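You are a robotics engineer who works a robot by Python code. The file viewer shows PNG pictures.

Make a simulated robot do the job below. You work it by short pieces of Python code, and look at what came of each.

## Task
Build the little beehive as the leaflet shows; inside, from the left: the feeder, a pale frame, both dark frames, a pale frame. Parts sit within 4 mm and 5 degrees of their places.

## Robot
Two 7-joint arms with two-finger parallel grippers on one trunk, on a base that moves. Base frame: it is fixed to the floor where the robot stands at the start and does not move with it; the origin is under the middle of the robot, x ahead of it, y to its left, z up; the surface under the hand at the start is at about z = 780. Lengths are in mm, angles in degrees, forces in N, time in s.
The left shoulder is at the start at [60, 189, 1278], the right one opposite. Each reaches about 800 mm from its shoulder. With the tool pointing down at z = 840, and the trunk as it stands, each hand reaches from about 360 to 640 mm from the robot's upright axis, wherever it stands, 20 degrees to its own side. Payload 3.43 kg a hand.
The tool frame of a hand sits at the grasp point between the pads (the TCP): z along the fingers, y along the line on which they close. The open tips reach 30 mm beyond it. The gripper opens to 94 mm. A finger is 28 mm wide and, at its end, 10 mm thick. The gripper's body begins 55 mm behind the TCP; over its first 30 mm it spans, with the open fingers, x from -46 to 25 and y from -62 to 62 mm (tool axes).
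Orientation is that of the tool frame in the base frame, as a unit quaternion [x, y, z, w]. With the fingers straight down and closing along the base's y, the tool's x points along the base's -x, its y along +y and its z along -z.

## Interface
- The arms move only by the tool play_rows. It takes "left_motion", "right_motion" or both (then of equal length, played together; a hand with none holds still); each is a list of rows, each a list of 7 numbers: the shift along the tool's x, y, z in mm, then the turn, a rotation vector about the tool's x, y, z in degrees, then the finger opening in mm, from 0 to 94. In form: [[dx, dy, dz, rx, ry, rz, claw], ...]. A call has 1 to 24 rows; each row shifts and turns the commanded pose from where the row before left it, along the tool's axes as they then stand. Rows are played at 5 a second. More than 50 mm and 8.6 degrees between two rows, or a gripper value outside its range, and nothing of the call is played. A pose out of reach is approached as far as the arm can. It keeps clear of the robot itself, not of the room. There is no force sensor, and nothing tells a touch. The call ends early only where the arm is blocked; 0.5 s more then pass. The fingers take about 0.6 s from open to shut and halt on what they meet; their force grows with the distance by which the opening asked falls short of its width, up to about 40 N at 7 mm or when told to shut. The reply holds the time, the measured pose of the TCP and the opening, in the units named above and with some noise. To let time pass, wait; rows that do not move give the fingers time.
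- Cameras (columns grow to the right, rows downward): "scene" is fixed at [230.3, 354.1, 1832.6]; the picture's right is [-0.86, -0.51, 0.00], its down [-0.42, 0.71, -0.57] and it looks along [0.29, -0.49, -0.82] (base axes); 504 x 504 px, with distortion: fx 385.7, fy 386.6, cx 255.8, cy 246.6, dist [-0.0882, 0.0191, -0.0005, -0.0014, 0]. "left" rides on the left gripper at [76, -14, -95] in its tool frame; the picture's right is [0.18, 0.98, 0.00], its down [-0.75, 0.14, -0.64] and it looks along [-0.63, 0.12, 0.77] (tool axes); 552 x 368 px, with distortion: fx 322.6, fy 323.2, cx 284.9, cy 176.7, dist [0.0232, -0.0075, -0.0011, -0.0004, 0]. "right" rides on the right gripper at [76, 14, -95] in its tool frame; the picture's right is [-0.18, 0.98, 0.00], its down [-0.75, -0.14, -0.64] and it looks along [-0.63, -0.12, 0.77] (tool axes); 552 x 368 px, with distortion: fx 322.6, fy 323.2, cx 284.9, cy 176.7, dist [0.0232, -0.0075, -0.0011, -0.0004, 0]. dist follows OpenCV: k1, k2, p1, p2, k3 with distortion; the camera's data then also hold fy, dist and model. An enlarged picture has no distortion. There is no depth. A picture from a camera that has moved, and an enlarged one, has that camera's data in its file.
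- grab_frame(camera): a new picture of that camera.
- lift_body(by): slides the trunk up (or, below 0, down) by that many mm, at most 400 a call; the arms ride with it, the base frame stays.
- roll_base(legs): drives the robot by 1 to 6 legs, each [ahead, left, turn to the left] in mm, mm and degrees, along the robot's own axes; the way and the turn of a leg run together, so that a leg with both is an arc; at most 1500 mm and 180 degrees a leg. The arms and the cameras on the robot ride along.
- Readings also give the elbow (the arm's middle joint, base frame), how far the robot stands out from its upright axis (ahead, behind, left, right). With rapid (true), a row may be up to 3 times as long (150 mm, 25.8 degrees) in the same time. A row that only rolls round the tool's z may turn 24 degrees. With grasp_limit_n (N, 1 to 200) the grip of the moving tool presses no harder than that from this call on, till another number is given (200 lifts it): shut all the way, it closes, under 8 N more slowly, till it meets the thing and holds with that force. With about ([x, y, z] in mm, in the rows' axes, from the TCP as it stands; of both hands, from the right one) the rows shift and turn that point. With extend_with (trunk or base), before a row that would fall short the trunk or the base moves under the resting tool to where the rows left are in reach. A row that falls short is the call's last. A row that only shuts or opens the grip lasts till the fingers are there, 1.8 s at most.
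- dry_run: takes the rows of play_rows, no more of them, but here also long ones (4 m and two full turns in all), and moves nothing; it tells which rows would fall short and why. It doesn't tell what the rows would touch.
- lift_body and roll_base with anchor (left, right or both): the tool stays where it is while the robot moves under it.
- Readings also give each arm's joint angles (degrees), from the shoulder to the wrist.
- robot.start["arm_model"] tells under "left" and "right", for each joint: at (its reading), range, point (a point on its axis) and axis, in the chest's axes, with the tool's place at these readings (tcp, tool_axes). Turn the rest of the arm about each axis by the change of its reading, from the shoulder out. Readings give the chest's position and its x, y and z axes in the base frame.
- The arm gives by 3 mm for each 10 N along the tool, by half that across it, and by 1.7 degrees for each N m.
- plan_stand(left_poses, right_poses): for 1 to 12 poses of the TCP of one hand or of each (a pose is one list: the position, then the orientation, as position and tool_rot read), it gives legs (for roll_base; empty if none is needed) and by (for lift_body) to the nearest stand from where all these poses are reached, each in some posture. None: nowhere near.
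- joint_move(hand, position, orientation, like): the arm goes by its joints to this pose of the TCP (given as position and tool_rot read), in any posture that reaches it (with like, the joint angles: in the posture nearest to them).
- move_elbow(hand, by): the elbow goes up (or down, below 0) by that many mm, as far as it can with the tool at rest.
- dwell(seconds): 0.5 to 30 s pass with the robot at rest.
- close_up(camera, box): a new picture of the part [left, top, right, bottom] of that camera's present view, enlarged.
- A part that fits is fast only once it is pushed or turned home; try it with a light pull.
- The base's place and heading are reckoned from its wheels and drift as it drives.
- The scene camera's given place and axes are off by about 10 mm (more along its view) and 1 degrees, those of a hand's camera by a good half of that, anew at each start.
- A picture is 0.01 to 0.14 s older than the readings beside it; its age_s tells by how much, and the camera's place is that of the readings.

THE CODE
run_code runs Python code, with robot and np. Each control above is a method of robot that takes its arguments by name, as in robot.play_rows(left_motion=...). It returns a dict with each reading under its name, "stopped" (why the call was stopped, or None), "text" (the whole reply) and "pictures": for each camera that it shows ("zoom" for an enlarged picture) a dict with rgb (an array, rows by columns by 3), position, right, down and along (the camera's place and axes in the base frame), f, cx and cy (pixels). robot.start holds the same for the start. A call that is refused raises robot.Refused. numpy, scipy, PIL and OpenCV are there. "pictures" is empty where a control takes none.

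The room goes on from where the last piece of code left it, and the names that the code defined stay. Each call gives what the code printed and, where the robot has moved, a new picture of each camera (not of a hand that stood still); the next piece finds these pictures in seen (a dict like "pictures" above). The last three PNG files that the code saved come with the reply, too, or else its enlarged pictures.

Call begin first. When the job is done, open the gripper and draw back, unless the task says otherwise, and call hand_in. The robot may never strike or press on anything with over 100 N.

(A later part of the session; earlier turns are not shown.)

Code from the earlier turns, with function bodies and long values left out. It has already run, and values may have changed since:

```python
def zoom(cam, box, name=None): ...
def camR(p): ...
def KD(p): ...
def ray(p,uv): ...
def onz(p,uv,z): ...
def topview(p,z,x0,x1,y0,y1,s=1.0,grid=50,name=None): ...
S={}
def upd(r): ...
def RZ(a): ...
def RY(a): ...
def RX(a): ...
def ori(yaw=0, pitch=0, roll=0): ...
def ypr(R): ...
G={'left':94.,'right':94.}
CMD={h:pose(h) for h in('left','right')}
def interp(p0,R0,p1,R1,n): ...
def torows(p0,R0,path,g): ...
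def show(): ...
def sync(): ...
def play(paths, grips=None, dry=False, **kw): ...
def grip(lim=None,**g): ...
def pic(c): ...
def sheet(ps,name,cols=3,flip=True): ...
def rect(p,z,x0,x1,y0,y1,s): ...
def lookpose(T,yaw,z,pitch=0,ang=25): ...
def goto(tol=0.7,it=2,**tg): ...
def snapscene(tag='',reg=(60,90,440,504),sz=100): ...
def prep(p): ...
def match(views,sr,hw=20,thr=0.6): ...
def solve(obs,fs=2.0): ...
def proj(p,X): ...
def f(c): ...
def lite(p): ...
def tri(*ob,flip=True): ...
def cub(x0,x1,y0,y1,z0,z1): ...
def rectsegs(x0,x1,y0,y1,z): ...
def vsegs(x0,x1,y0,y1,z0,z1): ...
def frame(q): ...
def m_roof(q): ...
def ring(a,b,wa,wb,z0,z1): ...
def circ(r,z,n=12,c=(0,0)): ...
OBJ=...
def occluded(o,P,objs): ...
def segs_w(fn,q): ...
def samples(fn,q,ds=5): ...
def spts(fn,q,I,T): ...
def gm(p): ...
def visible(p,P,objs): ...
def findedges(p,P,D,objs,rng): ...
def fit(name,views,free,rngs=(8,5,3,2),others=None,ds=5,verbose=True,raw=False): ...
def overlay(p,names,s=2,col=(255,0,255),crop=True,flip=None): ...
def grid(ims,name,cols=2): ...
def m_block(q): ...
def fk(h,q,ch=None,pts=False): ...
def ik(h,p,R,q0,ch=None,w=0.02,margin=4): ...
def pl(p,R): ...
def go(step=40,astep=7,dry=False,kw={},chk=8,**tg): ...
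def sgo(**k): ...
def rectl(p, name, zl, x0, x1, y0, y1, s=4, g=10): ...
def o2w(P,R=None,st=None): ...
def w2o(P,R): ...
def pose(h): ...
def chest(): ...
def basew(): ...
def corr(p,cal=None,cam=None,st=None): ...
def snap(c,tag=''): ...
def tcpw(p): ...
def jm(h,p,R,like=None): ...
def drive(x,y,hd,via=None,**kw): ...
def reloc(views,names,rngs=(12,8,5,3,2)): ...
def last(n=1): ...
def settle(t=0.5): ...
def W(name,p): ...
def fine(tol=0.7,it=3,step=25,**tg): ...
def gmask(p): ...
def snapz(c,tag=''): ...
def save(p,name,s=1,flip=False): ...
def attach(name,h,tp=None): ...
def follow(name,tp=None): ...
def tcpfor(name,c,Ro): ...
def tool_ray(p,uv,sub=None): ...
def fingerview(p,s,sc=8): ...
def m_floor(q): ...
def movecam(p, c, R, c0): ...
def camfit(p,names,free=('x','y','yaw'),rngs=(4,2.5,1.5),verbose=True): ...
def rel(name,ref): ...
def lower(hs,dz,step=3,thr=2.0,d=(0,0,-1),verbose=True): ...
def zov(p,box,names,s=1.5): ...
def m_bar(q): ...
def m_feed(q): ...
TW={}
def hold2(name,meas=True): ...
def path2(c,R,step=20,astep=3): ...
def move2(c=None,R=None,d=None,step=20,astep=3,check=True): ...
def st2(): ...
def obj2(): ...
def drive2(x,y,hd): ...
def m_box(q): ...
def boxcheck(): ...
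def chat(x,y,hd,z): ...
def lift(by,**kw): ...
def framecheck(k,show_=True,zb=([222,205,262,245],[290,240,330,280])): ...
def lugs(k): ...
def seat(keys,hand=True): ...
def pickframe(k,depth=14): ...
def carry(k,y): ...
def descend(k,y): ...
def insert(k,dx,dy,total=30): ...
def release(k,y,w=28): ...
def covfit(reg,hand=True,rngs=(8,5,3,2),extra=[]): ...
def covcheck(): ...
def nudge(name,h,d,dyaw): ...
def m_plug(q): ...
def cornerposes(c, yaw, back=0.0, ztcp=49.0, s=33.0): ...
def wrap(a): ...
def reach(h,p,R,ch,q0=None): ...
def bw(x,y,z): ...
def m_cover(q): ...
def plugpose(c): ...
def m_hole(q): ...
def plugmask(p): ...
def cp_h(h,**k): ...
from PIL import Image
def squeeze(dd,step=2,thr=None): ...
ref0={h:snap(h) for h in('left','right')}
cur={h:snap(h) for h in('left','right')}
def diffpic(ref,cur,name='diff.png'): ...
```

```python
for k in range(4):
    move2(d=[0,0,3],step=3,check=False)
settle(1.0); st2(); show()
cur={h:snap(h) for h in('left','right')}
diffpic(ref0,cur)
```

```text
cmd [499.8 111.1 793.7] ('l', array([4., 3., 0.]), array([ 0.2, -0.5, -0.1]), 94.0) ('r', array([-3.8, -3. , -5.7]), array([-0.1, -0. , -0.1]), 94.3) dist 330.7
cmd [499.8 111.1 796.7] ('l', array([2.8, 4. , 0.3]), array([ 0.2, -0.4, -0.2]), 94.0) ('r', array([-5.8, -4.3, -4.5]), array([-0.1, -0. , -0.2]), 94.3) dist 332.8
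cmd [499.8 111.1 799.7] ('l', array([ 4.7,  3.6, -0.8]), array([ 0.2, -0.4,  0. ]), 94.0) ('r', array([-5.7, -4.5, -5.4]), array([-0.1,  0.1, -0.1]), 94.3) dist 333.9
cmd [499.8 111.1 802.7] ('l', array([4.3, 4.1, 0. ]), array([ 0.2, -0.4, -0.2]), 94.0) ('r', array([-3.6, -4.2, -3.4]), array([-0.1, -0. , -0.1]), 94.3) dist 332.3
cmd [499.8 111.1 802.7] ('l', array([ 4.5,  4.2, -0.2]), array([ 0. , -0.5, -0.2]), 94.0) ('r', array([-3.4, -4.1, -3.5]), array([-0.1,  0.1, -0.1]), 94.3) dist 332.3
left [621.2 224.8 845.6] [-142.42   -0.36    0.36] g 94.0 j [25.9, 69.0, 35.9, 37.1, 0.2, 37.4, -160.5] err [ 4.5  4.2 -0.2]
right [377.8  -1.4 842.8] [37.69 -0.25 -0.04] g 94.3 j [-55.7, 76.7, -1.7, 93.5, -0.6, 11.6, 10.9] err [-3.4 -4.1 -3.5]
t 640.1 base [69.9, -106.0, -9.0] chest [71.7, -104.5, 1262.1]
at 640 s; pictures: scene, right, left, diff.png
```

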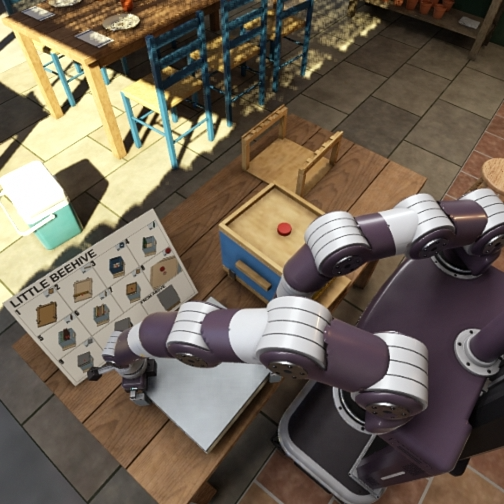

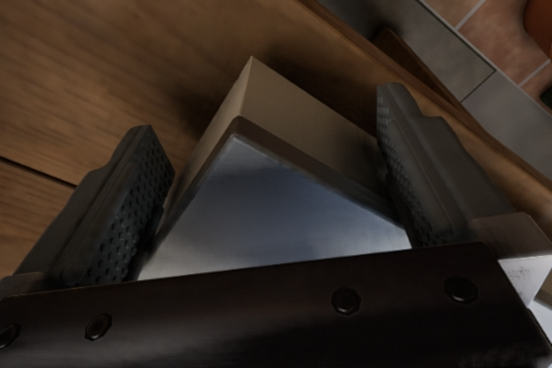

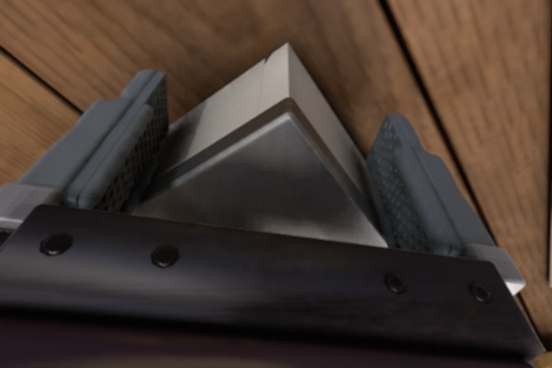

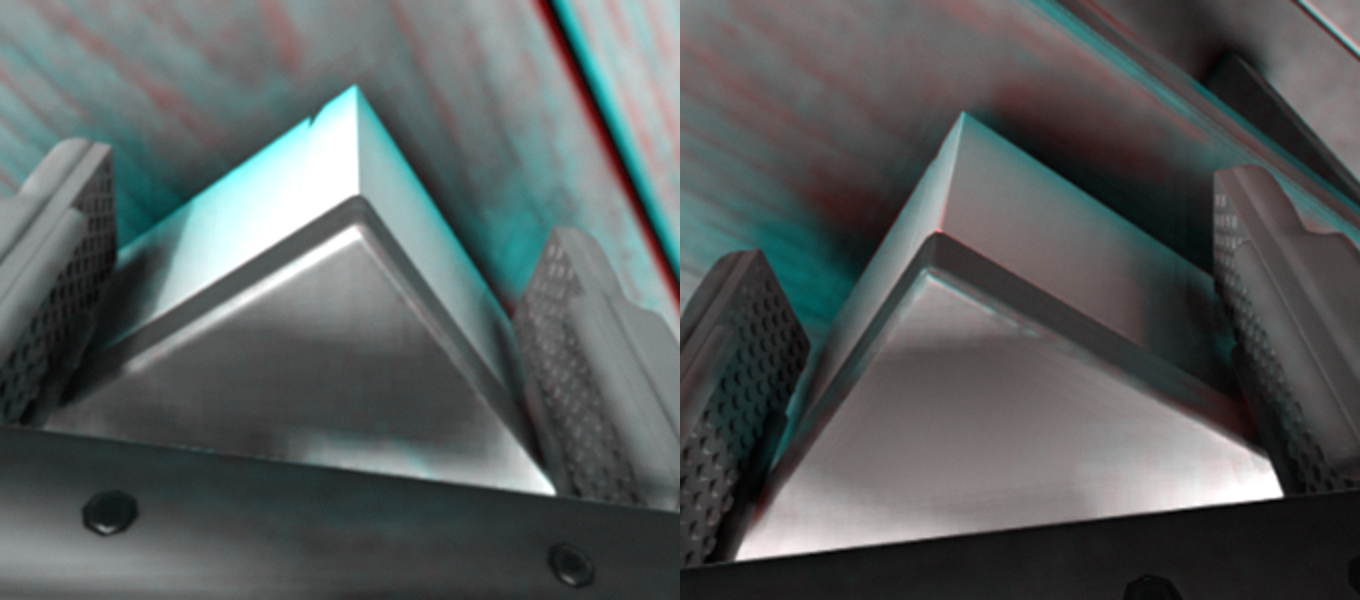

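```python
move2(d=[0,0,-19],step=4,check=False)
settle(0.5); st2()
def lift2(by):
    cmd={h:CMD[h] for h in CMD}; z0=S['chest position'][2]
    r=upd(robot.lift_body(by=float(by)))
    if r['stopped']: print('STOPPED',r['stopped'])
    dz=S['chest position'][2]-z0; print('trunk moved',dz, S['chest position'])
    for h in cmd: CMD[h]=(cmd[h][0]+[0,0,by],cmd[h][1])
    TW['c']=TW['c']+[0,0,by]; st2(); return r
r=lift2(3)
print(r['text'])
settle(1.0); st2()
```

```text
cmd [499.8 111.1 783.7] ('l', array([4.4, 3.4, 0.3]), array([ 0. , -0.5, -0.1]), 94.0) ('r', array([-4.8, -4.9, -5.4]), array([-0.1, -0. , -0.1]), 94.3) dist 333.2
cmd [499.8 111.1 783.7] ('l', array([4.2, 3.4, 0.5]), array([ 0.2, -0.4, -0.1]), 94.0) ('r', array([-4.9, -4.9, -5.4]), array([-0.1, -0. , -0.1]), 94.3) dist 333.2
trunk moved 0.0 [71.6, -104.5, 1262.1]
cmd [499.8 111.1 786.7] ('l', array([4.7, 3. , 0.9]), array([ 0. , -0.4, -0.1]), 94.0) ('r', array([-4.9, -3.6, -4.1]), array([-0.1, -0. , -0.2]), 94.3) dist 332.3
time_s: 642.6
left_position: [629.2, 210.5, 830.7]
left_tool_rot: [0.95, 0.312, 0.003, 0.002]
left_grip_width: 94.0
left_joint angles: [25.9, 72.8, 34.3, 35.0, 0.1, 37.3, -160.5]
left_elbow: [440.3, 151.2, 1231.0]
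right_position: [378.9, -8.1, 826.2]
right_tool_rot: [-0.311, 0.95, -0.001, -0.001]
right_grip_width: 94.3
right_joint angles: [-55.7, 79.4, -1.5, 90.9, -0.7, 11.3, 10.9]
right_elbow: [316.5, -69.9, 1289.8]
trunk travel left (down, up): [-835.0, 155.0]
robot x, y, heading: [69.9, -106.0, -9.0]
stands out: [567.0, 263.0, 495.0, 277.0]
chest position: [71.6, -104.5, 1262.1]
chest axes: [[0.9871, -0.1599, -0.0025], [0.1599, 0.9871, -0.0024], [0.0028, 0.002, 1.0]]
cmd [499.8 111.1 786.7] ('l', array([4.9, 2.9, 1. ]), array([ 0.1, -0.6, -0.2]), 94.0) ('r', array([-4.8, -3.6, -4.1]), array([-0.1,  0.1, -0.2]), 94.3) dist 332.4
at 644 s; pictures: scene, right, left
```

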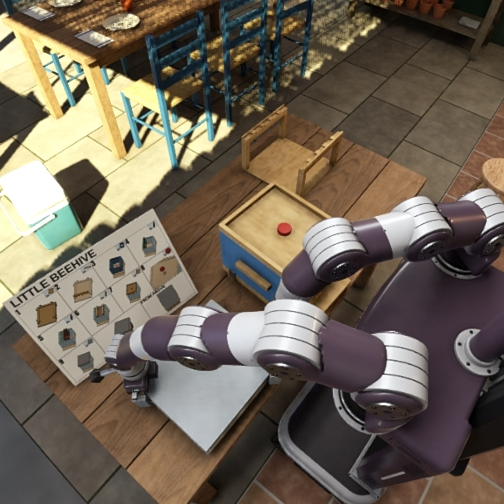

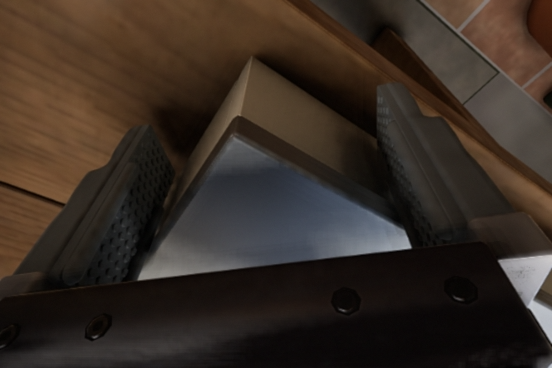

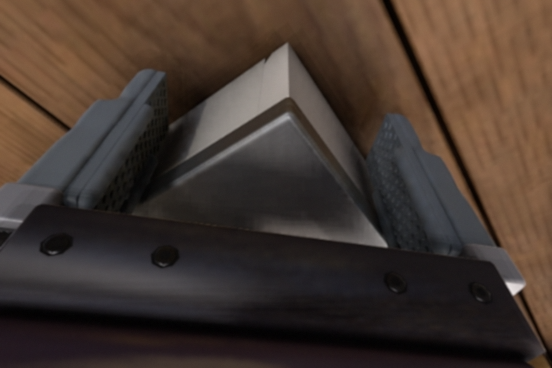

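```python
r=lift2(10)
settle(2.0); st2(); print(S['trunk travel left (down, up)'],S['chest position'])
cur={h:snap(h) for h in('left','right')}
diffpic(ref0,cur)
```

```text
trunk moved 9.5 [71.6, -105.2, 1271.6]
cmd [499.8 111.1 796.7] ('l', array([4.7, 2.1, 0.8]), array([ 0.1, -0.6, -0.2]), 94.0) ('r', array([-4.2, -5.3, -4.7]), array([-0.3,  0. , -0.2]), 94.3) dist 332.5
cmd [499.8 111.1 796.7] ('l', array([4.9, 2.5, 0.5]), array([ 0.1, -0.6, -0.2]), 94.0) ('r', array([-3.9, -5.1, -4.6]), array([-0.3,  0. , -0.1]), 94.3) dist 332.5
[-845.0, 145.0] [71.9, -105.1, 1271.6]
at 646 s; pictures: scene, right, left, diff.png
```

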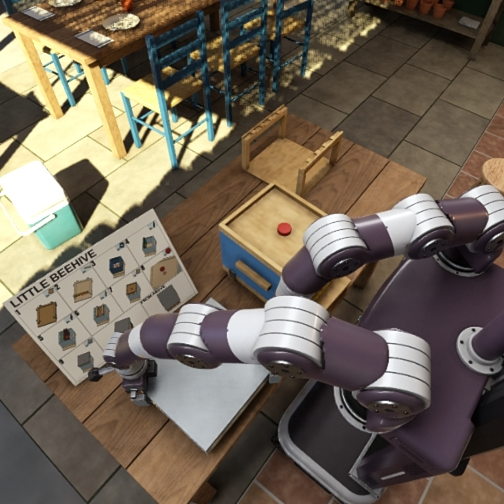

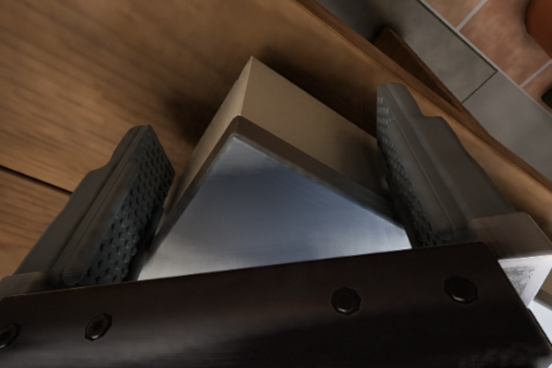

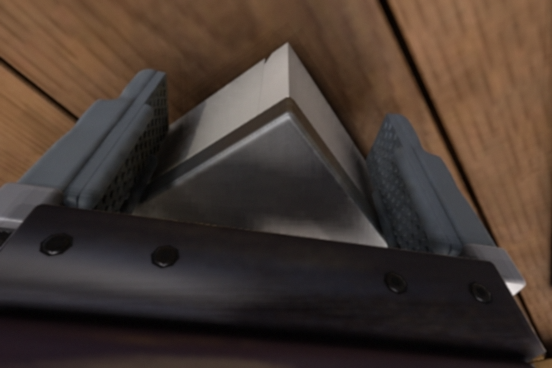

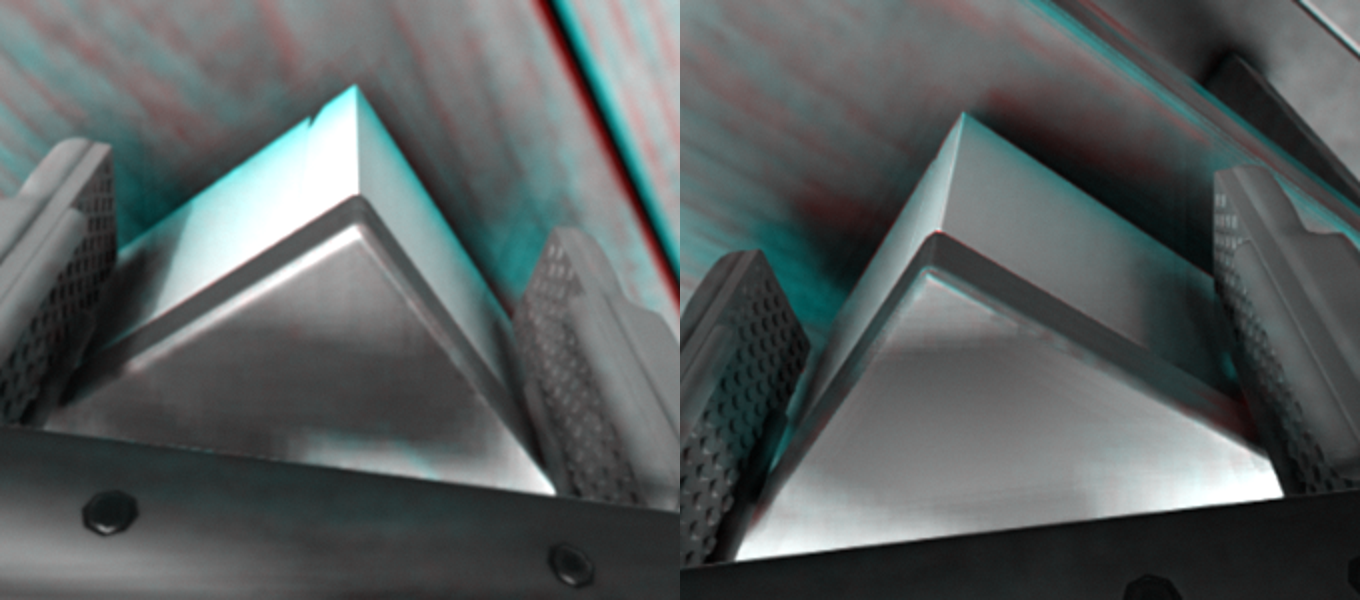

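```python
print([j['range'] for j in robot.start['arm_model']['left']['joints']] if isinstance(robot.start['arm_model']['left'],dict) and 'joints' in robot.start['arm_model']['left'] else robot.start['arm_model']['left'])
cT=W('box',[0,0,0]); print(cT, OBJ['box'][1], OBJ['cover'][1])
b=basew()
for cz in (1340,1370,1410):
    ch=chat(*b,cz); print('chest',cz)
    for t,z in ((0,900),(0,1050),(0.25,1050),(0.5,1050),(0.75,1050),(1,1050),(1,966)):
        c=np.r_[(1-t)*TW['c'][:2]+t*cT[:2],z]; R=RZ(82.9+87*t)
        out=[]
        for h in('left','right'):
            p=R.apply(TW['rel'][h][0])+c; Rh=R*TW['rel'][h][1]
            out.append(reach(h,p,Rh,ch))
        print(t,z,*[str([np.round(x,0) if hasattr(x,'__len__') else round(float(x),1) for x in o]) for o in out])
```

```text
{'at': [-47.84, 21.7, 13.69, 118.66, 0.02, 25.95, 47.82], 'range': [[-129.0, 129.0], [-18.0, 155.0], [-26.0, 95.0], [2.0, 147.0], [-164.0, 164.0], [-115.0, 55.0], [-172.0, 172.0]], 'point': [[59.0, 190.4, -99.8], [58.9, 190.5, 0.2], [98.1, 147.2, 147.8], [178.7, 58.3, 257.3], [225.1, 7.0, 194.8], [279.3, -52.9, 29.6], [279.4, -53.0, -40.4]], 'axis': [[-0.0009, 0.0013, 1.0], [0.7413, 0.6712, -0.0002], [0.7413, 0.6712, -0.0002], [0.7413, 0.6712, -0.0002], [-0.2946, 0.3257, 0.8984], [0.7411, 0.6714, -0.0004], [-0.0009, 0.0016, 1.0]], 'slides': [False, False, False, False, False, False, False], 'tcp': [279.5, -53.2, -175.4], 'tool_axes': [[-1.0, 0.0, -0.0009], [0.0, 1.0, -0.0016], [0.0009, -0.0016, -1.0]]}
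[ 504.53 -264.87  824.88] {'x': np.float64(504.53402203281917), 'y': np.float64(-264.8738435893887), 'z': np.float64(824.8805081170417), 'yaw': -10.1, 'L': 270, 'W': 230, 'h': 170, 'w': 20, 'we': 8.5, 'ry': 0, 'rx': 0} {'x': 503.99460780041574, 'y': -264.41220718520896, 'z': np.float64(994.8805081170417), 'yaw': 169.35960246490376, 'L': 270, 'W': 230, 'h': 21.119719576088283, 'w': 11.969671732332703, 'r': 15, 'hb': 6, 'ry': 0, 'rx': 0}
chest 1340
0 900 [array([  25.,   79.,    2.,   69.,    0.,   31., -160.]), 0.0] [array([-55.,  68.,  10.,  88.,   0.,  15.,   9.]), 0.0]
0 1050 [array([  25.,   57.,    0.,   83.,    0.,   40., -160.]), 0.0] [array([-55.,  45.,   6., 102.,   0.,  27.,   9.]), 0.0]
0.25 1050 [array([  20.,   47.,    5.,   99.,    0.,   29., -132.]), 0.0] [array([-35.,  40.,   9., 111.,   0.,  20., -32.]), 0.0]
0.5 1050 [array([   9.,   38.,   10.,  113.,   -0.,   18., -100.]), 0.0] [array([-17.,  43.,   8., 106.,  -0.,  24., -72.]), 0.0]
0.75 1050 [array([-10.,  33.,  14., 122.,  -0.,  11., -59.]), 0.0] [array([  -5.,   51.,    3.,   92.,   -0.,   33., -106.]), 0.0]
1 1050 [array([-34.,  35.,  12., 119.,  -1.,  14., -13.]), 0.0] [array([   2.,   62.,   -2.,   75.,   -0.,   45., -135.]), 0.0]
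1 966 [array([-34.,  48.,  17., 111.,  -2.,   4., -12.]), 0.0] [array([   2.,   73.,   -1.,   69.,   -0.,   39., -135.]), 0.0]
chest 1370
0 900 [array([  25.,   84.,    1.,   64.,    0.,   30., -160.]), 0.0] [array([-55.,  73.,  10.,  84.,   1.,  14.,   9.]), 0.0]
0 1050 [array([  25.,   61.,    1.,   81.,    0.,   37., -160.]), 0.0] [array([-55.,  49.,   8., 100.,   0.,  24.,   9.]), 0.0]
0.25 1050 [array([  20.,   51.,    6.,   97.,    0.,   26., -132.]), 0.0] [array([-35.,  44.,  11., 108.,   0.,  17., -32.]), 0.0]
0.5 1050 [array([   9.,   43.,   12.,  111.,   -0.,   14., -100.]), 0.0] [array([-17.,  47.,   9., 104.,  -0.,  20., -72.]), 0.0]
0.75 1050 [array([-10.,  38.,  16., 120.,  -1.,   7., -59.]), 0.0] [array([  -5.,   55.,    4.,   91.,   -0.,   30., -106.]), 0.0]
1 1050 [array([-34.,  40.,  14., 116.,  -1.,  10., -13.]), 0.0] [array([   2.,   66.,   -2.,   73.,   -0.,   43., -135.]), 0.0]
1 966 [array([-34.,  52.,  20., 106.,  -4.,   2., -10.]), 0.0] [array([   2.,   78.,   -1.,   65.,   -0.,   38., -135.]), 0.0]
chest 1410
0 900 [array([  25.,   93.,   -1.,   57.,    0.,   31., -160.]), 0.0] [array([-55.,  80.,   9.,  77.,   1.,  13.,   9.]), 0.0]
0 1050 [array([  25.,   66.,    2.,   78.,    0.,   34., -160.]), 0.0] [array([-55.,  55.,   9.,  97.,   0.,  20.,   9.]), 0.0]
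0.25 1050 [array([  20.,   56.,    8.,   94.,    0.,   22., -132.]), 0.0] [array([-35.,  50.,  13., 105.,   0.,  13., -32.]), 0.0]
0.5 1050 [array([   9.,   49.,   14.,  107.,   -0.,   10., -100.]), 0.0] [array([-17.,  52.,  11., 100.,  -0.,  16., -72.]), 0.0]
0.75 1050 [array([-10.,  44.,  18., 115.,  -2.,   2., -57.]), 0.0] [array([  -5.,   60.,    5.,   88.,   -0.,   27., -106.]), 0.0]
1 1050 [array([-34.,  46.,  16., 112.,  -2.,   5., -12.]), 0.0] [array([   2.,   71.,   -1.,   70.,   -0.,   40., -135.]), 0.0]
1 966 [array([-34.,  62.,  17., 104.,   4.,  -2., -18.]), 0.0] [array([   2.,   85.,   -2.,   60.,   -0.,   37., -135.]), 0.0]
at 646 s; pictures: none, as the robot has not moved
```

```python
lift2(60)
def dry2(wps):
    c0,R0=TW['c'],TW['R']; pa={h:[] for h in TW['rel']}
    for c,R in wps:
        for h in pa: pa[h].append((R.apply(TW['rel'][h][0])+c,R*TW['rel'][h][1]))
    r=robot.dry_run(**{h+'_motion':torows(*CMD[h],pa[h],G[h]) for h in pa}); print(r['text'])
c0=TW['c'].copy()
wps=[(np.r_[c0[:2],z],TW['R']) for z in (900,950,1000,1050)]+[(np.r_[(1-t)*c0[:2]+t*cT[:2],1050],RZ(82.9+87*t)) for t in np.linspace(0.1,1,10)]+[(np.r_[cT[:2],z],RZ(169.9)) for z in(1010,960)]
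dry2(wps)
cur={h:snap(h) for h in('left','right')}
diffpic(ref0,cur); show()
```

```text
trunk moved 59.30000000000018 [73.5, -105.8, 1330.9]
cmd [499.8 111.1 856.7] ('l', array([ 4.4,  3.6, -0.3]), array([ 0.1, -0.6, -0.1]), 94.0) ('r', array([-3.7, -4.9, -4.4]), array([-0.3,  0. , -0.1]), 94.2) dist 332.6
every row is in reach
left [621.1 224.2 899.5] [-142.31   -0.47    0.4 ] g 94.0 j [25.8, 72.3, 34.9, 34.6, 0.1, 37.5, -160.4] err [ 4.4  3.6 -0.3]
right [377.5  -2.2 895.9] [37.69 -0.29 -0.15] g 94.2 j [-55.6, 84.4, -11.8, 96.5, -0.8, 11.1, 10.9] err [-3.7 -4.9 -4.4]
t 647.6 base [69.9, -106.0, -9.0] chest [73.5, -105.8, 1330.9]
at 648 s; pictures: scene, right, left, diff.png
```

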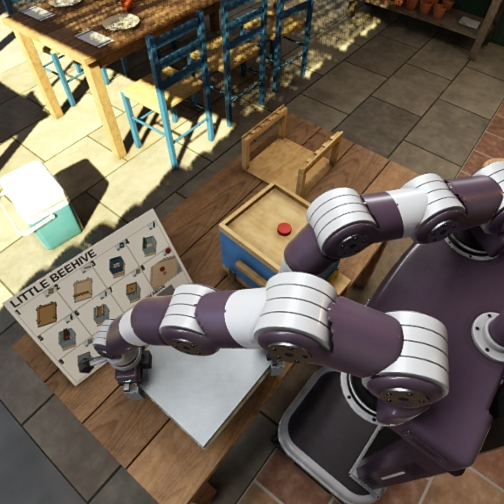

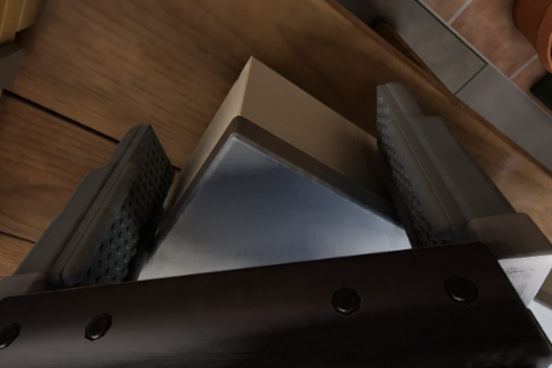

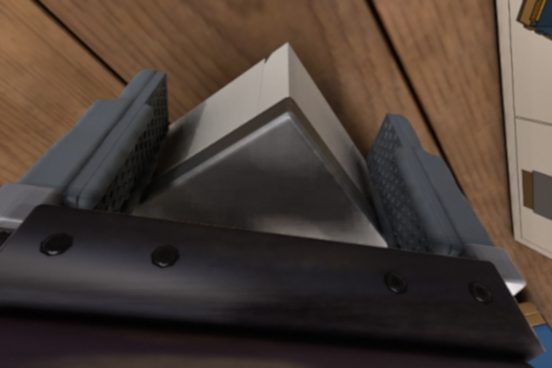

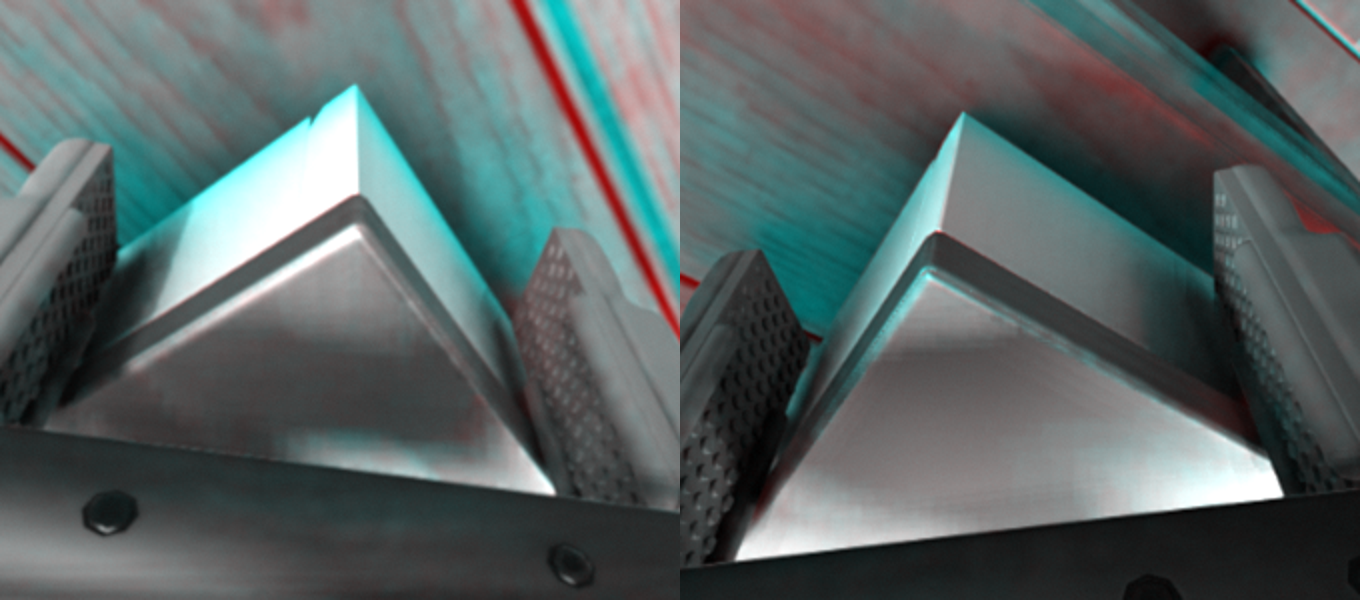

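```python
for k in range(2):
    move2(d=[0,0,50],step=7)
cur={h:snap(h) for h in('left','right')}
diffpic(ref0,cur); show()
```

```text
cmd [499.8 111.1 906.7] ('l', array([4.2, 2.6, 0.6]), array([ 0.2, -0.5, -0.2]), 94.0) ('r', array([-5.4, -4.3, -5.6]), array([-0.2, -0.1, -0.2]), 94.3) dist 332.6
cmd [499.8 111.1 956.7] ('l', array([ 3.9,  3.7, -0.1]), array([ 0. , -0.4, -0.1]), 94.1) ('r', array([-5.2, -2.6, -5.8]), array([-0.1, -0. , -0.2]), 94.2) dist 331.9
left [620.6 224.3 999.7] [-142.31   -0.26    0.33] g 94.1 j [25.8, 52.2, 39.9, 46.7, 0.1, 40.6, -160.5] err [ 3.9  3.7 -0.1]
right [376.    0.1 994.5] [37.58 -0.14 -0.07] g 94.2 j [-55.7, 67.7, -12.0, 108.4, -0.5, 15.8, 10.8] err [-5.2 -2.6 -5.8]
t 651.5 base [69.9, -106.0, -9.0] chest [72.3, -105.7, 1329.9]
at 652 s; pictures: scene, right, left, diff.png
```

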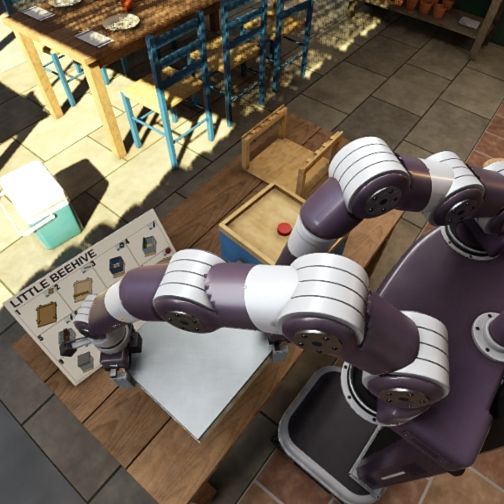

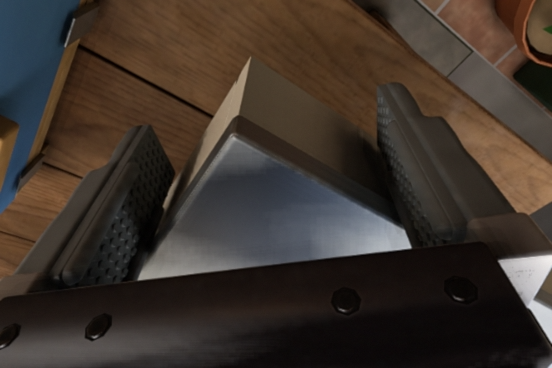

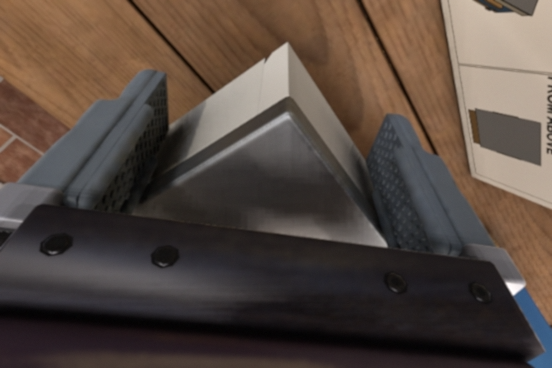

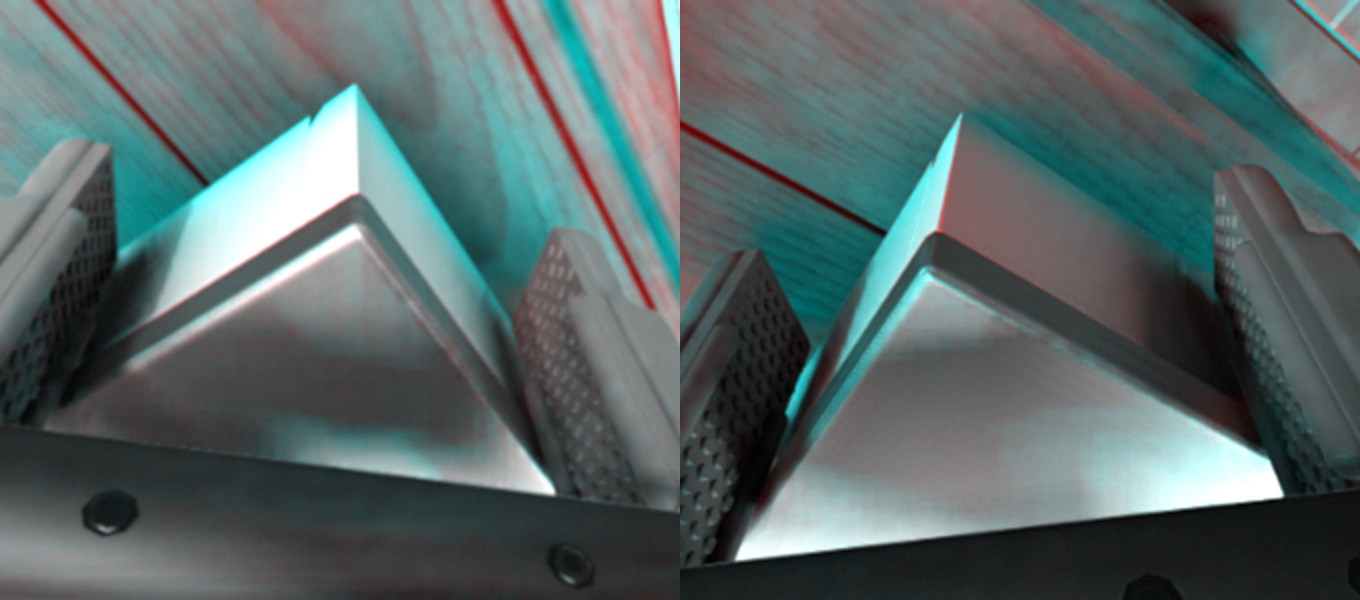

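```python
for k in range(2):
    move2(d=[0,0,48],step=7)
c0=TW['c'].copy()
def wp(t): return np.r_[(1-t)*c0[:2]+t*cT[:2],c0[2]],RZ(82.86+(169.8-82.86)*t)
for t in (0.05,0.15):
    move2(*wp(t),step=5,astep=1.2)
cur={h:snap(h) for h in('left','right')}
diffpic(ref0,cur); show()
```

```text
cmd [ 499.8  111.1 1004.7] ('l', array([ 3.9,  2.2, -0.8]), array([ 0.2, -0.4, -0.4]), 94.1) ('r', array([-3.7, -3.1, -6.1]), array([-0.2, -0.1, -0.5]), 94.2) dist 330.1
cmd [ 499.8  111.1 1052.7] ('l', array([ 4.4,  3.3, -0.1]), array([ 0.1, -0.3, -0.5]), 94.0) ('r', array([-4.8, -4. , -5. ]), array([-0.1, -0. , -0.5]), 94.2) dist 332.6
cmd [ 500.1   92.3 1052.7] ('l', array([ 4.5,  3.7, -0.8]), array([-0.1, -0.3, -0.3]), 94.0) ('r', array([-4.2, -3.8, -5.2]), array([-0.2,  0.3, -0.2]), 94.2) dist 332.3
cmd [ 500.5   54.7 1052.7] ('l', array([4. , 2.1, 0.1]), array([ 0.2, -0.2, -0.3]), 94.0) ('r', array([-3.8, -5.6, -4.8]), array([ 0.3,  0.2, -0.5]), 94.2) dist 331.7
left [ 593.7  189.8 1095.9] [-129.49   -0.31    0.14] g 94.0 j [23.0, 30.0, 44.6, 62.5, -0.2, 42.5, -144.5] err [4.  2.1 0.1]
right [ 405.6  -83.3 1091.5] [50.36  0.04  0.36] g 94.2 j [-43.8, 48.9, -11.1, 121.8, 1.0, 20.3, -15.4] err [-3.8 -5.6 -4.8]
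t 658.2 base [69.9, -106.0, -9.0] chest [72.1, -105.1, 1329.2]
at 658 s; pictures: scene, right, left, diff.png
```

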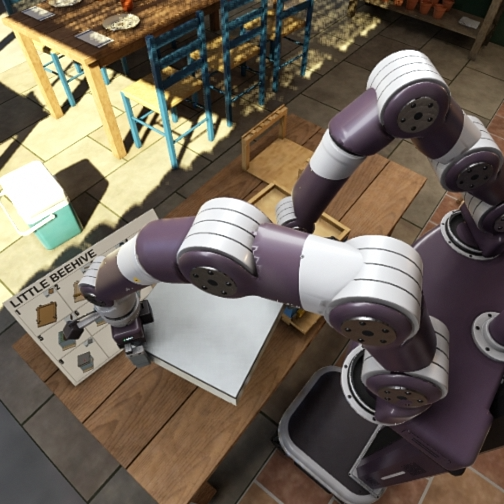

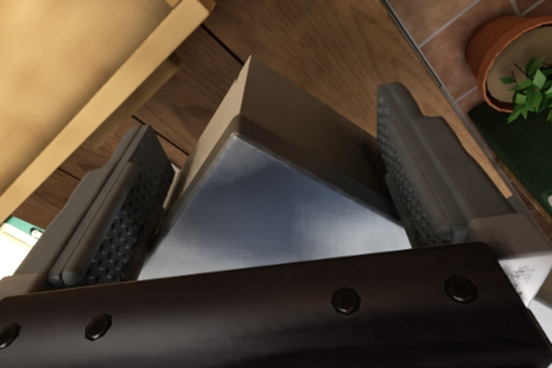

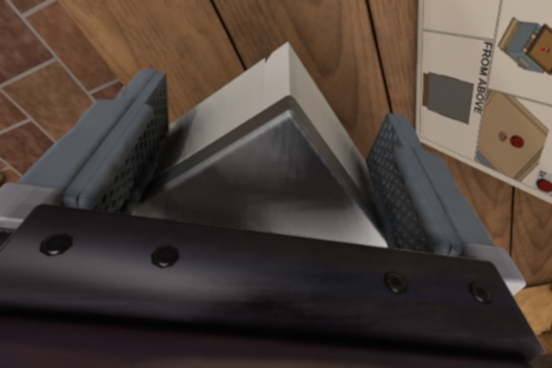

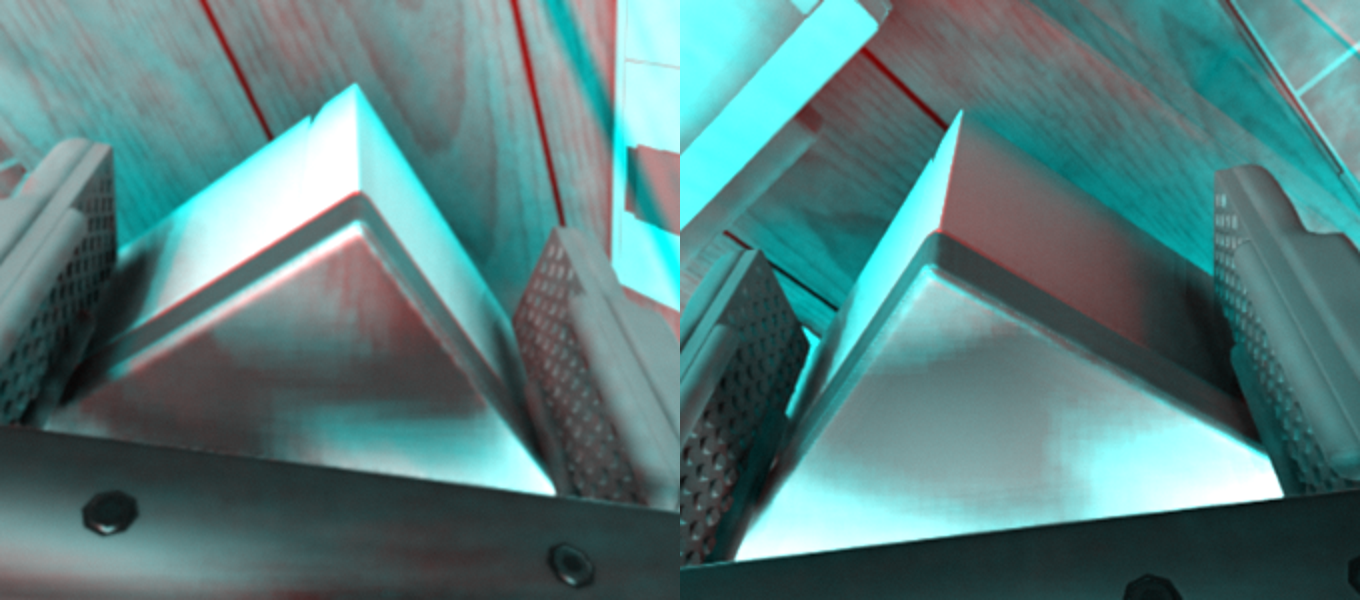

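```python
def inter():
    return np.linalg.norm(pose('left')[0]-pose('right')[0])-np.linalg.norm(CMD['left'][0]-CMD['right'][0])
for t in (0.3,0.45,0.6):
    move2(*wp(t),step=5,astep=1.2)
    if inter()<7: print('weak'); break
cur={h:snap(h) for h in('left','right')}
diffpic(ref0,cur); show()
```

```text
cmd [ 501.2   -1.7 1052.7] ('l', array([2.9, 4.2, 0. ]), array([-0.1, -0.2, -0.4]), 94.1) ('r', array([-4.7, -5.1, -4.2]), array([ 0.3,  0. , -0.5]), 94.3) dist 332.3
cmd [ 502.   -58.1 1052.7] ('l', array([ 1.7,  5.9, -1. ]), array([ 0. , -0.1, -0.2]), 94.1) ('r', array([-2.2, -5.6, -4. ]), array([ 0.6,  0.4, -0.5]), 94.3) dist 332.9
cmd [ 502.7 -114.5 1052.7] ('l', array([-0.8,  5.8, -2. ]), array([ 0. , -0.2,  0.1]), 94.1) ('r', array([-1.5, -5.8, -3.5]), array([ 0.8,  0.3, -0.3]), 94.3) dist 332.5
left [ 487.1   50.8 1093.8] [-89.97  -0.     0.32] g 94.1 j [4.2, 6.7, 57.8, 88.5, 0.2, 26.6, -86.5] err [-0.8  5.8 -2. ]
right [ 514.  -280.5 1092.8] [89.71  0.64  0.33] g 94.3 j [-10.6, 52.2, -10.8, 111.4, 1.3, 27.4, -88.2] err [-1.5 -5.8 -3.5]
t 666.7 base [69.9, -106.0, -9.0] chest [71.9, -108.0, 1330.4]
at 667 s; pictures: scene, right, left, diff.png
```

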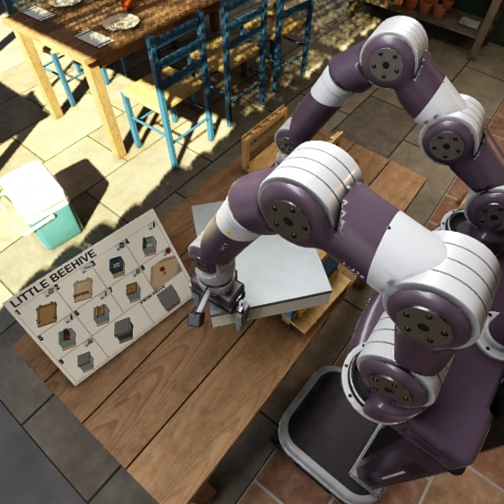

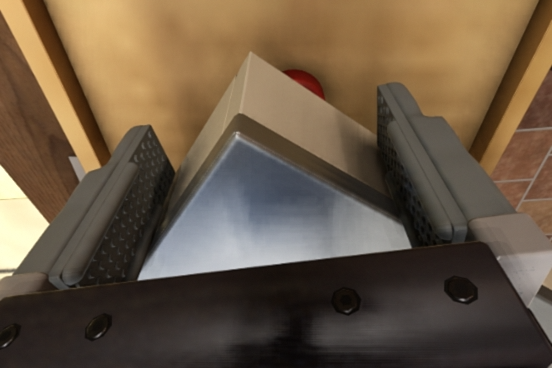

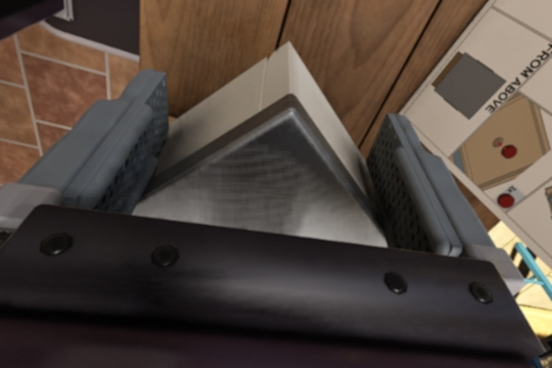

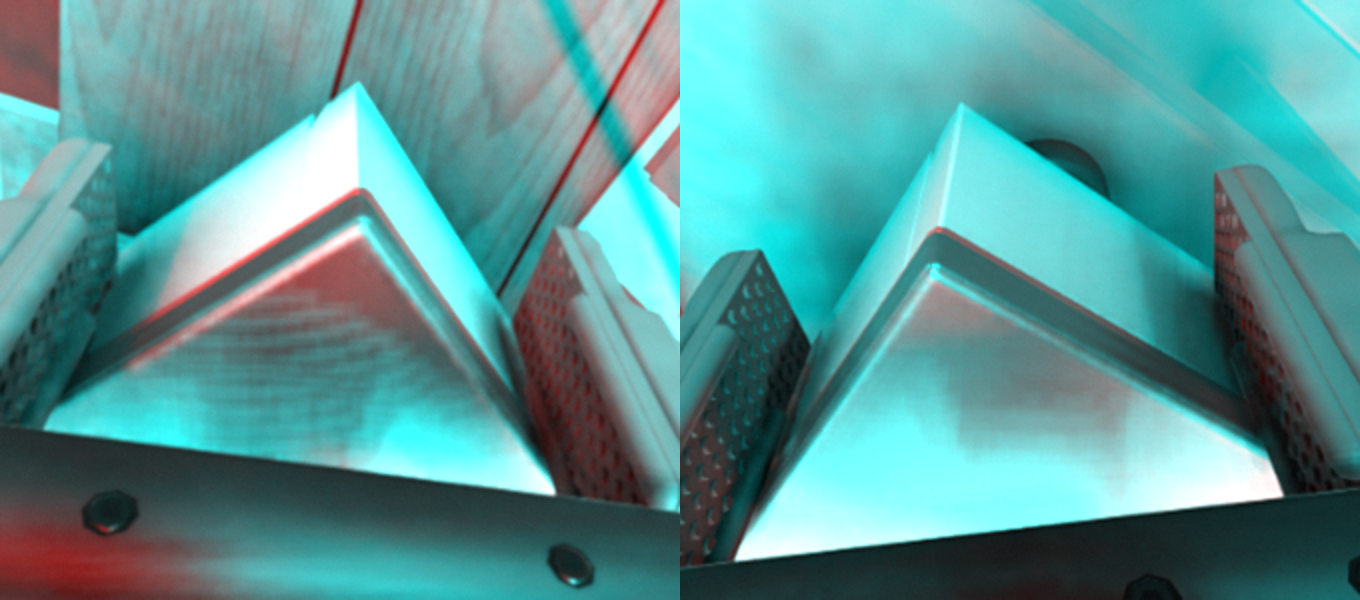

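```python
for t in (0.74,0.87,1.0):
    move2(*wp(t),step=5,astep=1.2)
    if inter()<7: print('weak'); break
settle(0.5)
cur={h:snap(h) for h in('left','right')}
diffpic(ref0,cur); show()
```

```text
cmd [ 503.3 -167.1 1052.7] ('l', array([-4.2,  3.1, -3.9]), array([-0.1,  0.2,  0.8]), 94.1) ('r', array([ 1.1, -6.5, -1.9]), array([0.4, 0. , 0.4]), 94.3) dist 331.6
cmd [ 503.9 -216.  1052.7] ('l', array([-4.6,  3.5, -3.6]), array([0.2, 0.7, 0.3]), 94.1) ('r', array([ 2.1, -5.8, -1.8]), array([0.3, 0. , 0.1]), 94.3) dist 332.1
cmd [ 504.5 -264.9 1052.7] ('l', array([-4.6,  4.1, -3.4]), array([0.4, 0.7, 0.2]), 94.1) ('r', array([ 2.3, -5.5, -2.9]), array([ 0.2, -0.1, -0. ]), 94.3) dist 332.7
left [ 396.9 -138.2 1092.5] [-55.03  -0.56  -0.17] g 94.1 j [-33.1, 5.2, 57.5, 91.5, 0.0, 26.3, -14.1] err [-4.6  4.1 -3.3]
right [ 608.8 -394.6 1093.5] [124.71  -0.15  -0.21] g 94.3 j [2.3, 66.5, -15.2, 82.2, 0.0, 46.1, -134.8] err [ 2.3 -5.4 -2.8]
t 674.8 base [69.9, -106.0, -9.0] chest [72.2, -109.4, 1326.3]
at 675 s; pictures: scene, right, left, diff.png
```

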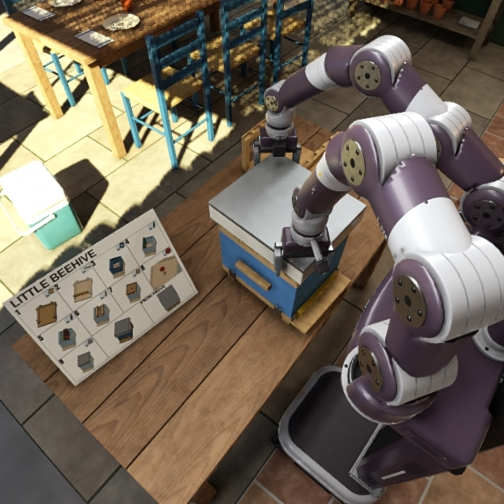

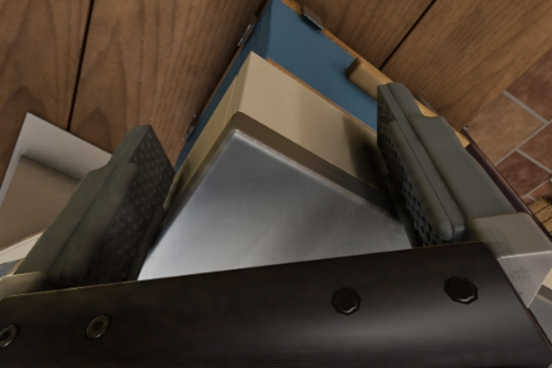

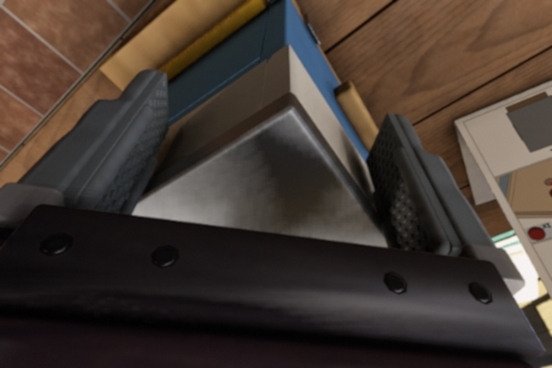

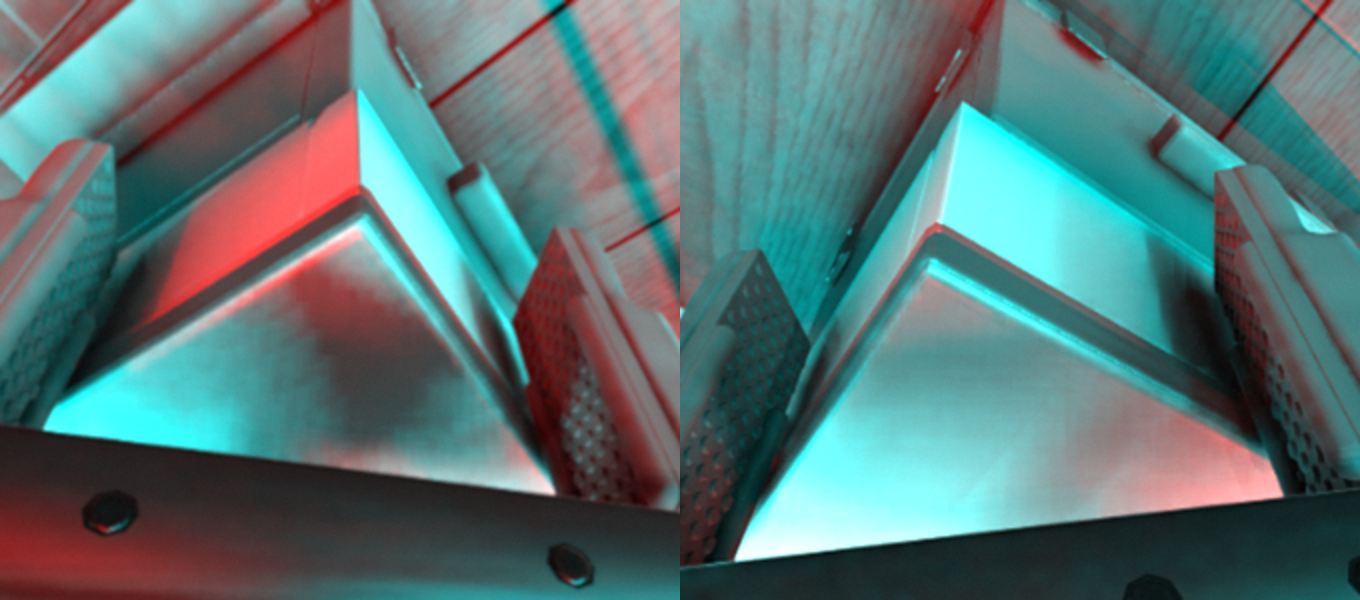

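```python
obj2(); print(OBJ['roof'][1])
def snapc(h):
    p=snap(h); p['z']=[zoom(h,b) for b in ([140,0,410,180],[190,0,340,100],[100,60,340,220],[230,40,470,200])]
    p['mask']=gmask(p); return p
pl=snapc('left'); pr=snapc('right'); psn=snapscene(reg=(190,140,390,350),sz=110)
```

```text
{'x': np.float64(503.44617197122625), 'y': np.float64(-265.59887973297714), 'z': np.float64(1049.6302515665432), 'yaw': np.float64(169.67843846570446), 'L': 300.04597689477754, 'W': 259.5, 'h': 61.262563864544965, 'ry': np.float64(0.06813368317616621), 'rx': np.float64(0.04791187749606148)}
at 675 s; pictures: 1752_zoom.png, 1753_zoom.png, 1754_zoom.png
```

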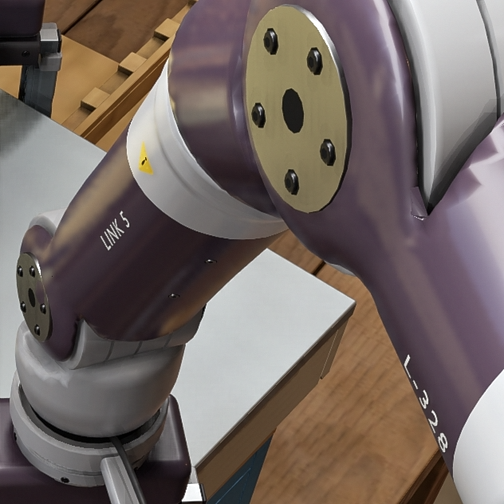

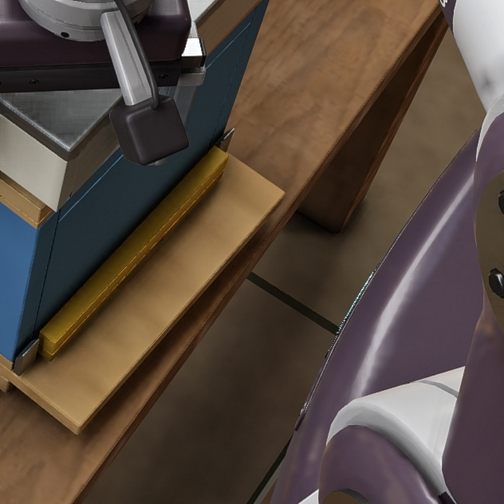

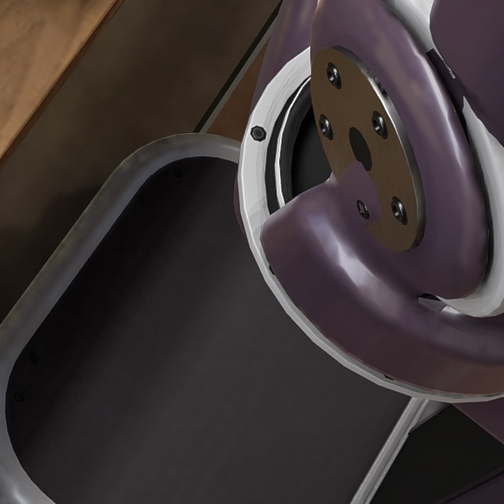

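```python
OBJ['roof'][1]['bot']=True
names=['floor','box','cover','roof']
cl,cr,cs=corr(pl),corr(pr),corr(psn)
a=zov(cl,[140,0,410,180],names,s=1.6); b=zov(cr,[120,0,390,180],names,s=1.6)
Image.fromarray(np.hstack([a,b])).save('ov_h.png')
Image.fromarray(zov(cs,[195,145,375,335],names,s=2.2)).save('ov_s.png')
```

```text
at 675 s; pictures: ov_h.png, ov_s.png
```

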